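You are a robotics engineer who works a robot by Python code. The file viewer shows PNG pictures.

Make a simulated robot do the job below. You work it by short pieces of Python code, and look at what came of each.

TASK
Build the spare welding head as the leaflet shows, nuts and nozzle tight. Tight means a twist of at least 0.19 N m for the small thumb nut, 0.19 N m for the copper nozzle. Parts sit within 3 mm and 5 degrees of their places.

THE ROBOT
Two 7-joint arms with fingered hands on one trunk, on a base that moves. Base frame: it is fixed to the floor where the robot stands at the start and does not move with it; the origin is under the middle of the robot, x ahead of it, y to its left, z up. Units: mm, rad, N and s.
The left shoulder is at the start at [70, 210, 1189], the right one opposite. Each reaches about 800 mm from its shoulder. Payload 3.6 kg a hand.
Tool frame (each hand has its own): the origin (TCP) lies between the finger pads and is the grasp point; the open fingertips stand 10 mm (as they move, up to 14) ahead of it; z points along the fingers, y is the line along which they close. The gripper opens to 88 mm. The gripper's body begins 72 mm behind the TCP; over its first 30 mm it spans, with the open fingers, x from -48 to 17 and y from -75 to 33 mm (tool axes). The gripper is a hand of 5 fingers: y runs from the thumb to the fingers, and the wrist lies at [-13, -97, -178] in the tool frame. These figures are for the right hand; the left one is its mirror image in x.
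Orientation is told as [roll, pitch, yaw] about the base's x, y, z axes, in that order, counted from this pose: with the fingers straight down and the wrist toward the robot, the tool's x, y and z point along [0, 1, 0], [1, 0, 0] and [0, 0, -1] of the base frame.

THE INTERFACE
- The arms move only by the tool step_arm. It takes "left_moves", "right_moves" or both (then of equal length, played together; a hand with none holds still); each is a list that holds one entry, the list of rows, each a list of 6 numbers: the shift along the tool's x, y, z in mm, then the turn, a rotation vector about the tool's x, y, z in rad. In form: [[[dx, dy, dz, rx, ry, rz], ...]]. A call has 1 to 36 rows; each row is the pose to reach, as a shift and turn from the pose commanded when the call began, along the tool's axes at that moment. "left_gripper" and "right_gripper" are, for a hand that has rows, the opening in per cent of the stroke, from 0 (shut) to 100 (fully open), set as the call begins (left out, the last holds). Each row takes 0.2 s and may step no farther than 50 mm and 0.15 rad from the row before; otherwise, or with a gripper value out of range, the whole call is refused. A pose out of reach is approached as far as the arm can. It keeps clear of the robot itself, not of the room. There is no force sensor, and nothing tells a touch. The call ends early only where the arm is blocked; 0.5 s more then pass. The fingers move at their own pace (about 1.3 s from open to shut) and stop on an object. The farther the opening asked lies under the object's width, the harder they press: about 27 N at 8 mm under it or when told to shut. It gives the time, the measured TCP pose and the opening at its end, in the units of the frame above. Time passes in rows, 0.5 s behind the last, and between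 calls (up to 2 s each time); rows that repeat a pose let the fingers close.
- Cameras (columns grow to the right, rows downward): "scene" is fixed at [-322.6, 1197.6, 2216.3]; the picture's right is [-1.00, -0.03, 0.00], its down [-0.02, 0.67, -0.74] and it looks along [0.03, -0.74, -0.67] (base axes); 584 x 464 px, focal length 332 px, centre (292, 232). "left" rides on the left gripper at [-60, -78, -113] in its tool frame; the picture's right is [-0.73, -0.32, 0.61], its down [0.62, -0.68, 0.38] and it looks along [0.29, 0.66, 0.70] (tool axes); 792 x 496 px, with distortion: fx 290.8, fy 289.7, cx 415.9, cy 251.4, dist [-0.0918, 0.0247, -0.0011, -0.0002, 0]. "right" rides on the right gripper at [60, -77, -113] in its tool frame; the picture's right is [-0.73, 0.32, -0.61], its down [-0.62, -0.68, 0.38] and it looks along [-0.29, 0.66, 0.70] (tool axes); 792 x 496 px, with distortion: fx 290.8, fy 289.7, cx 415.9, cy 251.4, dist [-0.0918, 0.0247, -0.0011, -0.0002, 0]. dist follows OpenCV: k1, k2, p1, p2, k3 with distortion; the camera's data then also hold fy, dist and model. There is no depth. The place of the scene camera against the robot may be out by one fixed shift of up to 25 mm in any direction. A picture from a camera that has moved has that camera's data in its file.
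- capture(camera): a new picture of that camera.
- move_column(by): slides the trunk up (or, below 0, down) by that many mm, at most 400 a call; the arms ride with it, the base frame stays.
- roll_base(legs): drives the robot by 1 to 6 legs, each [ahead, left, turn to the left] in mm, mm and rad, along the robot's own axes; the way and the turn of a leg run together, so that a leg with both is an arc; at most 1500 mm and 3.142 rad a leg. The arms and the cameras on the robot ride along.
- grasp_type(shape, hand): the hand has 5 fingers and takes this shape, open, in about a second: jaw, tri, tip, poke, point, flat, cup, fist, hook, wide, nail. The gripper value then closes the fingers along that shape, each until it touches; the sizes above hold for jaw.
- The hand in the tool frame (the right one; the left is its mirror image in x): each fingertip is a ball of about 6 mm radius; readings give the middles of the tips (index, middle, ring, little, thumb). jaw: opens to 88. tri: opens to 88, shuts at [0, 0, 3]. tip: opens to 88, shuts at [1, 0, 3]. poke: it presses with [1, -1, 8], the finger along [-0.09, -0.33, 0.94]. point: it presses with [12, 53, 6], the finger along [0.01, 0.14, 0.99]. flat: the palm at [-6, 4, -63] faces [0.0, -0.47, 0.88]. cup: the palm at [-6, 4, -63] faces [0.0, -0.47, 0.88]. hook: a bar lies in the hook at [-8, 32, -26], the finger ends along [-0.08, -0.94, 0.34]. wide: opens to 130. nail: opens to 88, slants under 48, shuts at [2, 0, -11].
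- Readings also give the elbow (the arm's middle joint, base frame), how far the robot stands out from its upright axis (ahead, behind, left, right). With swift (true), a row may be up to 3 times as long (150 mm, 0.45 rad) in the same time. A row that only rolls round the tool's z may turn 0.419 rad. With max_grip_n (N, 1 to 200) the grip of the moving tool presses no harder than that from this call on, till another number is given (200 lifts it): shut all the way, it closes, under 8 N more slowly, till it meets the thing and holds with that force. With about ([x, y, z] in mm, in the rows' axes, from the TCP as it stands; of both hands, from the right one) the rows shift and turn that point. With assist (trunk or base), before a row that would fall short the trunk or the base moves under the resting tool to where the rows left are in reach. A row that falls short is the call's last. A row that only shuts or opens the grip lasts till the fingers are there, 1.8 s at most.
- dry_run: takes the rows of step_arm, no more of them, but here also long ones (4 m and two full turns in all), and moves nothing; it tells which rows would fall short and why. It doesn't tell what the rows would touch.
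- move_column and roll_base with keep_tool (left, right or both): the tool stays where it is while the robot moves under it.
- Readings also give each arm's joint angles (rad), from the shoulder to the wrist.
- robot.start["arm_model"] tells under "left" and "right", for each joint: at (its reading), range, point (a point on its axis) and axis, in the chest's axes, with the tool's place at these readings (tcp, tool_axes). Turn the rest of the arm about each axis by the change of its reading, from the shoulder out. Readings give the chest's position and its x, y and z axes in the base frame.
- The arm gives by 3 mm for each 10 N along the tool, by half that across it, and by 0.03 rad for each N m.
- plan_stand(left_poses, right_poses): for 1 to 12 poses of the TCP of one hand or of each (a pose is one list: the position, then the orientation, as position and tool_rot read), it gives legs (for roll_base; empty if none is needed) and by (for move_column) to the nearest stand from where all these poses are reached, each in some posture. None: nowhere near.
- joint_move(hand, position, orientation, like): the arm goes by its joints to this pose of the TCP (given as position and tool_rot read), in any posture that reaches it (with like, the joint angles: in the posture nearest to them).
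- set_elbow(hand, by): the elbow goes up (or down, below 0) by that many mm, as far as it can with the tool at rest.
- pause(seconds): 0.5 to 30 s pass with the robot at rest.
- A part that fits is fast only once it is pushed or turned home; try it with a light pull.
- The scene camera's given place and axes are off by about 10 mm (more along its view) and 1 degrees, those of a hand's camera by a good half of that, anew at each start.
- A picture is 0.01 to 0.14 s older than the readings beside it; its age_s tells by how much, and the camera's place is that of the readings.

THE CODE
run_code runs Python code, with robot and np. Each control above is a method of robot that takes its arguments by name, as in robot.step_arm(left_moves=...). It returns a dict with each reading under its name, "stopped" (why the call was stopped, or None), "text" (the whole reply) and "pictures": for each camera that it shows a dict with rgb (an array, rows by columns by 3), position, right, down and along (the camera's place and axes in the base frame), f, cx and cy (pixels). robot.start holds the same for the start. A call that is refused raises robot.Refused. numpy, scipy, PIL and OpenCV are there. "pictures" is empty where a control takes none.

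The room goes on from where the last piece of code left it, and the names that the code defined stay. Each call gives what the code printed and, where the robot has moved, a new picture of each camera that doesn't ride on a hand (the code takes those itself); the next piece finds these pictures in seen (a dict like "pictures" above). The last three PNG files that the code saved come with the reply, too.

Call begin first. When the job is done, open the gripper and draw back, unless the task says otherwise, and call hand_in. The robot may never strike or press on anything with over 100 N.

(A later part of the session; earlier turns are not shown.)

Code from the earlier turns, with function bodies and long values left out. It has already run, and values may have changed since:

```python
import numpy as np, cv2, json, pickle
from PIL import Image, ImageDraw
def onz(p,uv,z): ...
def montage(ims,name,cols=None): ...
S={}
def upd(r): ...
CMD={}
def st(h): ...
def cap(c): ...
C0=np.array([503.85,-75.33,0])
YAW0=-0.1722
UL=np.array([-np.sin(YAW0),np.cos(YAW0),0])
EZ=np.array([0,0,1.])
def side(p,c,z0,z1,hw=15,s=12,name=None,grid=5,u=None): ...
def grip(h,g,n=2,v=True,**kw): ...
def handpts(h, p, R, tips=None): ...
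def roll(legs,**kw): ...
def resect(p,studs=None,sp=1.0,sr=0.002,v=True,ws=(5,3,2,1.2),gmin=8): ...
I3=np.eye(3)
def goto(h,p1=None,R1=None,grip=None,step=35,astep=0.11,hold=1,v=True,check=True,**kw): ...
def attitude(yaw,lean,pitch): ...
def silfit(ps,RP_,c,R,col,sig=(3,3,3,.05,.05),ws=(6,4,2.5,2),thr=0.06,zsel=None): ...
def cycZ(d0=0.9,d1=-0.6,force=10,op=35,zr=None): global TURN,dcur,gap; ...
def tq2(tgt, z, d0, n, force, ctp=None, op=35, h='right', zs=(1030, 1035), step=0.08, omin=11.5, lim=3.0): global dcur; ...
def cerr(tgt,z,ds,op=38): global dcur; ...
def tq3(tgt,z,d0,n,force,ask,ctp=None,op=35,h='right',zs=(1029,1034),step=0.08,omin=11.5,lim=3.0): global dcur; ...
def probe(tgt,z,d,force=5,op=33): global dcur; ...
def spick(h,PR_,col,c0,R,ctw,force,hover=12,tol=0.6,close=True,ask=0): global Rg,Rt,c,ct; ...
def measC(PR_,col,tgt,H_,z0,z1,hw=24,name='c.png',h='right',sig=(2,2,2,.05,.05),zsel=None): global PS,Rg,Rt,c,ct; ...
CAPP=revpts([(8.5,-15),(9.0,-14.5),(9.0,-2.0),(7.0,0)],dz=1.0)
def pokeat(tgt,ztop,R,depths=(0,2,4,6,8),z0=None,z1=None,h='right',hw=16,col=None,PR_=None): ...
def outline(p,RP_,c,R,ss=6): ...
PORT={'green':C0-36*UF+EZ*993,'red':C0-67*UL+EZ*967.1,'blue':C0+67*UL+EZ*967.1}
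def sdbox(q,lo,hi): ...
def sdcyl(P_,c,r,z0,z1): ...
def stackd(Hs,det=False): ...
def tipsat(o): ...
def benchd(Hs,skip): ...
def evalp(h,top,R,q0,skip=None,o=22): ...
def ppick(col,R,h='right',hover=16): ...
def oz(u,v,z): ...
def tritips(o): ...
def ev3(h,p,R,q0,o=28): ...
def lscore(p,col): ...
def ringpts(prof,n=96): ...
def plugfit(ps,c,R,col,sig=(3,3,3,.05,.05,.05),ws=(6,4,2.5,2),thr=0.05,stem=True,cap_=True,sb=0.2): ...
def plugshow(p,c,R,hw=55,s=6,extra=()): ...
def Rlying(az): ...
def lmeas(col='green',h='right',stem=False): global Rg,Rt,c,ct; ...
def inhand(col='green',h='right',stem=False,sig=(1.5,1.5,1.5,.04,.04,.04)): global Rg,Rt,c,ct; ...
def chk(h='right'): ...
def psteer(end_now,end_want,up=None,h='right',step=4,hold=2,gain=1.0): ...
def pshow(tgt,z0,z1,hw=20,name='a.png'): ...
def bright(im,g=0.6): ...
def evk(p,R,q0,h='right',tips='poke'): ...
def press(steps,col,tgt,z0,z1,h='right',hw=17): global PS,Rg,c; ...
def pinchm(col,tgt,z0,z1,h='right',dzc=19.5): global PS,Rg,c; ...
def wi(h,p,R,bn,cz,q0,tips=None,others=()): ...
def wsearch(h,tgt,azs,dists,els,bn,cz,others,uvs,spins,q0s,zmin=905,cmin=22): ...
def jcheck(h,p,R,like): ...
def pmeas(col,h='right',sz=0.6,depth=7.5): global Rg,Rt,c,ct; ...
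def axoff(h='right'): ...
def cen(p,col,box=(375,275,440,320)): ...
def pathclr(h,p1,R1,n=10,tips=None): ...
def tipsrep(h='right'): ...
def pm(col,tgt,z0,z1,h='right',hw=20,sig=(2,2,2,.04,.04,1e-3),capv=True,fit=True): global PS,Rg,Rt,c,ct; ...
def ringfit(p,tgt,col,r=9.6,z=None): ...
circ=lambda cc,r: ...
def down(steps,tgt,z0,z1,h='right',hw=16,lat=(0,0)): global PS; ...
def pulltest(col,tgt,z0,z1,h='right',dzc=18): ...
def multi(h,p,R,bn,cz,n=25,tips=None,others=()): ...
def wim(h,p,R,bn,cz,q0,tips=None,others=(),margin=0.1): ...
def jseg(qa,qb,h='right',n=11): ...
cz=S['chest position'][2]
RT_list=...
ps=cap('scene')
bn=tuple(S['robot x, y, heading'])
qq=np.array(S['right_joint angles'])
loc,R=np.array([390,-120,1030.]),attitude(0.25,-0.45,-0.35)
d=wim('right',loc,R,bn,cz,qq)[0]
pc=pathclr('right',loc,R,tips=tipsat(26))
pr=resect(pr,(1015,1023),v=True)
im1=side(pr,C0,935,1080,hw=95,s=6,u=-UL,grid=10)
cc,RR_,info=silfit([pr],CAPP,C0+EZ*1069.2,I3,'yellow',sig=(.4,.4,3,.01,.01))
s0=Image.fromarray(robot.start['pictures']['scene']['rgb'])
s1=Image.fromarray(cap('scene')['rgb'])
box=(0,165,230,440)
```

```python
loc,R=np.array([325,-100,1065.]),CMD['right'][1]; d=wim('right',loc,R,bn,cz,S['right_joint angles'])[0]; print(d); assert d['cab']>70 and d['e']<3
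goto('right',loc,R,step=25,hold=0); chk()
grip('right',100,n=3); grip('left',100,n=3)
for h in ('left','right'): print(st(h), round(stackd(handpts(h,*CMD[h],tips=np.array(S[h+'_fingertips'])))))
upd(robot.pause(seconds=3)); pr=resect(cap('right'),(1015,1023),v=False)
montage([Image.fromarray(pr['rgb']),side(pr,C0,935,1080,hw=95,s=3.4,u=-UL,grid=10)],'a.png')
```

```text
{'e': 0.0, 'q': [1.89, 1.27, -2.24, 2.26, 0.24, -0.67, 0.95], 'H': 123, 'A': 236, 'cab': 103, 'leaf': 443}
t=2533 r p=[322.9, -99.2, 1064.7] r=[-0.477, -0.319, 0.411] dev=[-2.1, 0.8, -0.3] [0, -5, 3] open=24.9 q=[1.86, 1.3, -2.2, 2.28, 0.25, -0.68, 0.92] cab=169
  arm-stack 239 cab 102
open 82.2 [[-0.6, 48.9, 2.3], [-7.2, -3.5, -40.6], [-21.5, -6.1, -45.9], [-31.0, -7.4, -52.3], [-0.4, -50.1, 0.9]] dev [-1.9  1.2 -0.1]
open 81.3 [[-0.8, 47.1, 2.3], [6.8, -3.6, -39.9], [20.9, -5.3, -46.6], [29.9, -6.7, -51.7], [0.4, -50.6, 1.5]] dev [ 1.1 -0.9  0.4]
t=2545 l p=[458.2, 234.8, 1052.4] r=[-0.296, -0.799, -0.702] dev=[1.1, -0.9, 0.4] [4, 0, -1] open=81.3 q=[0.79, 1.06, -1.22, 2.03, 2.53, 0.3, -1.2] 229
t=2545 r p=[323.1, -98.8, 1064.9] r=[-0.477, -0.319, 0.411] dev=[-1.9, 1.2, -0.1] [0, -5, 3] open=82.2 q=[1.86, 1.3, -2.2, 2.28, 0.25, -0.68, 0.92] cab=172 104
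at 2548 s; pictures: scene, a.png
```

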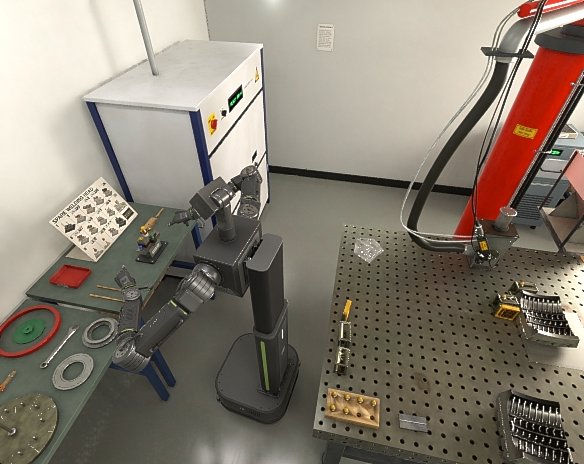

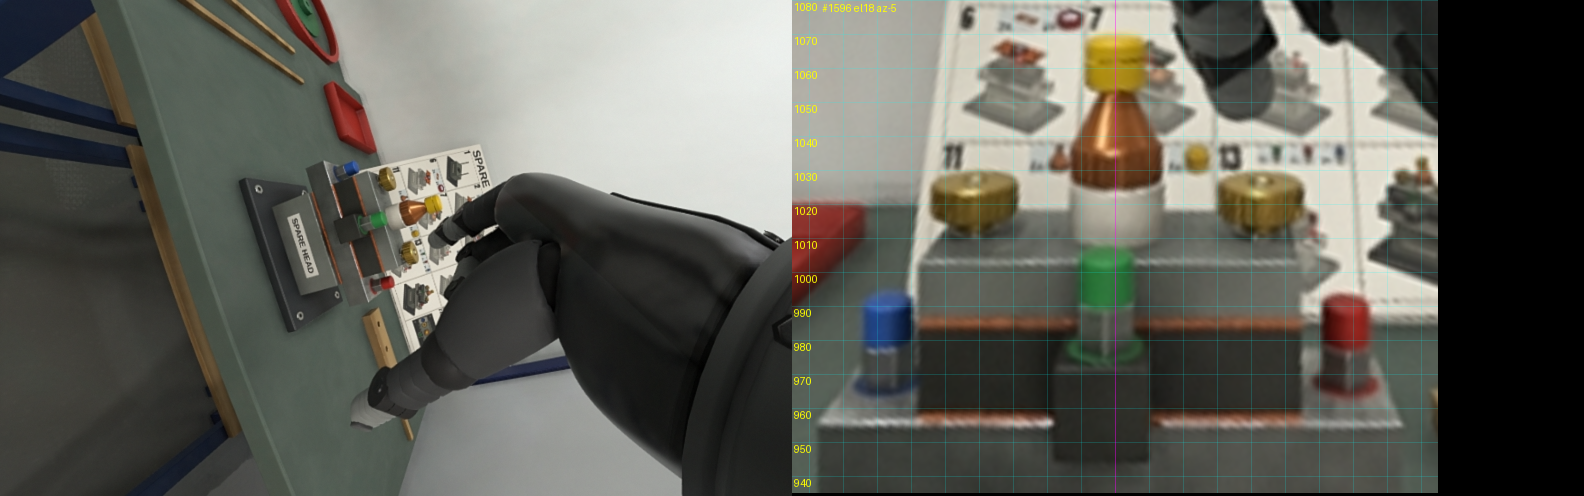

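Request:
hand_in()

```text
Handed in.
```

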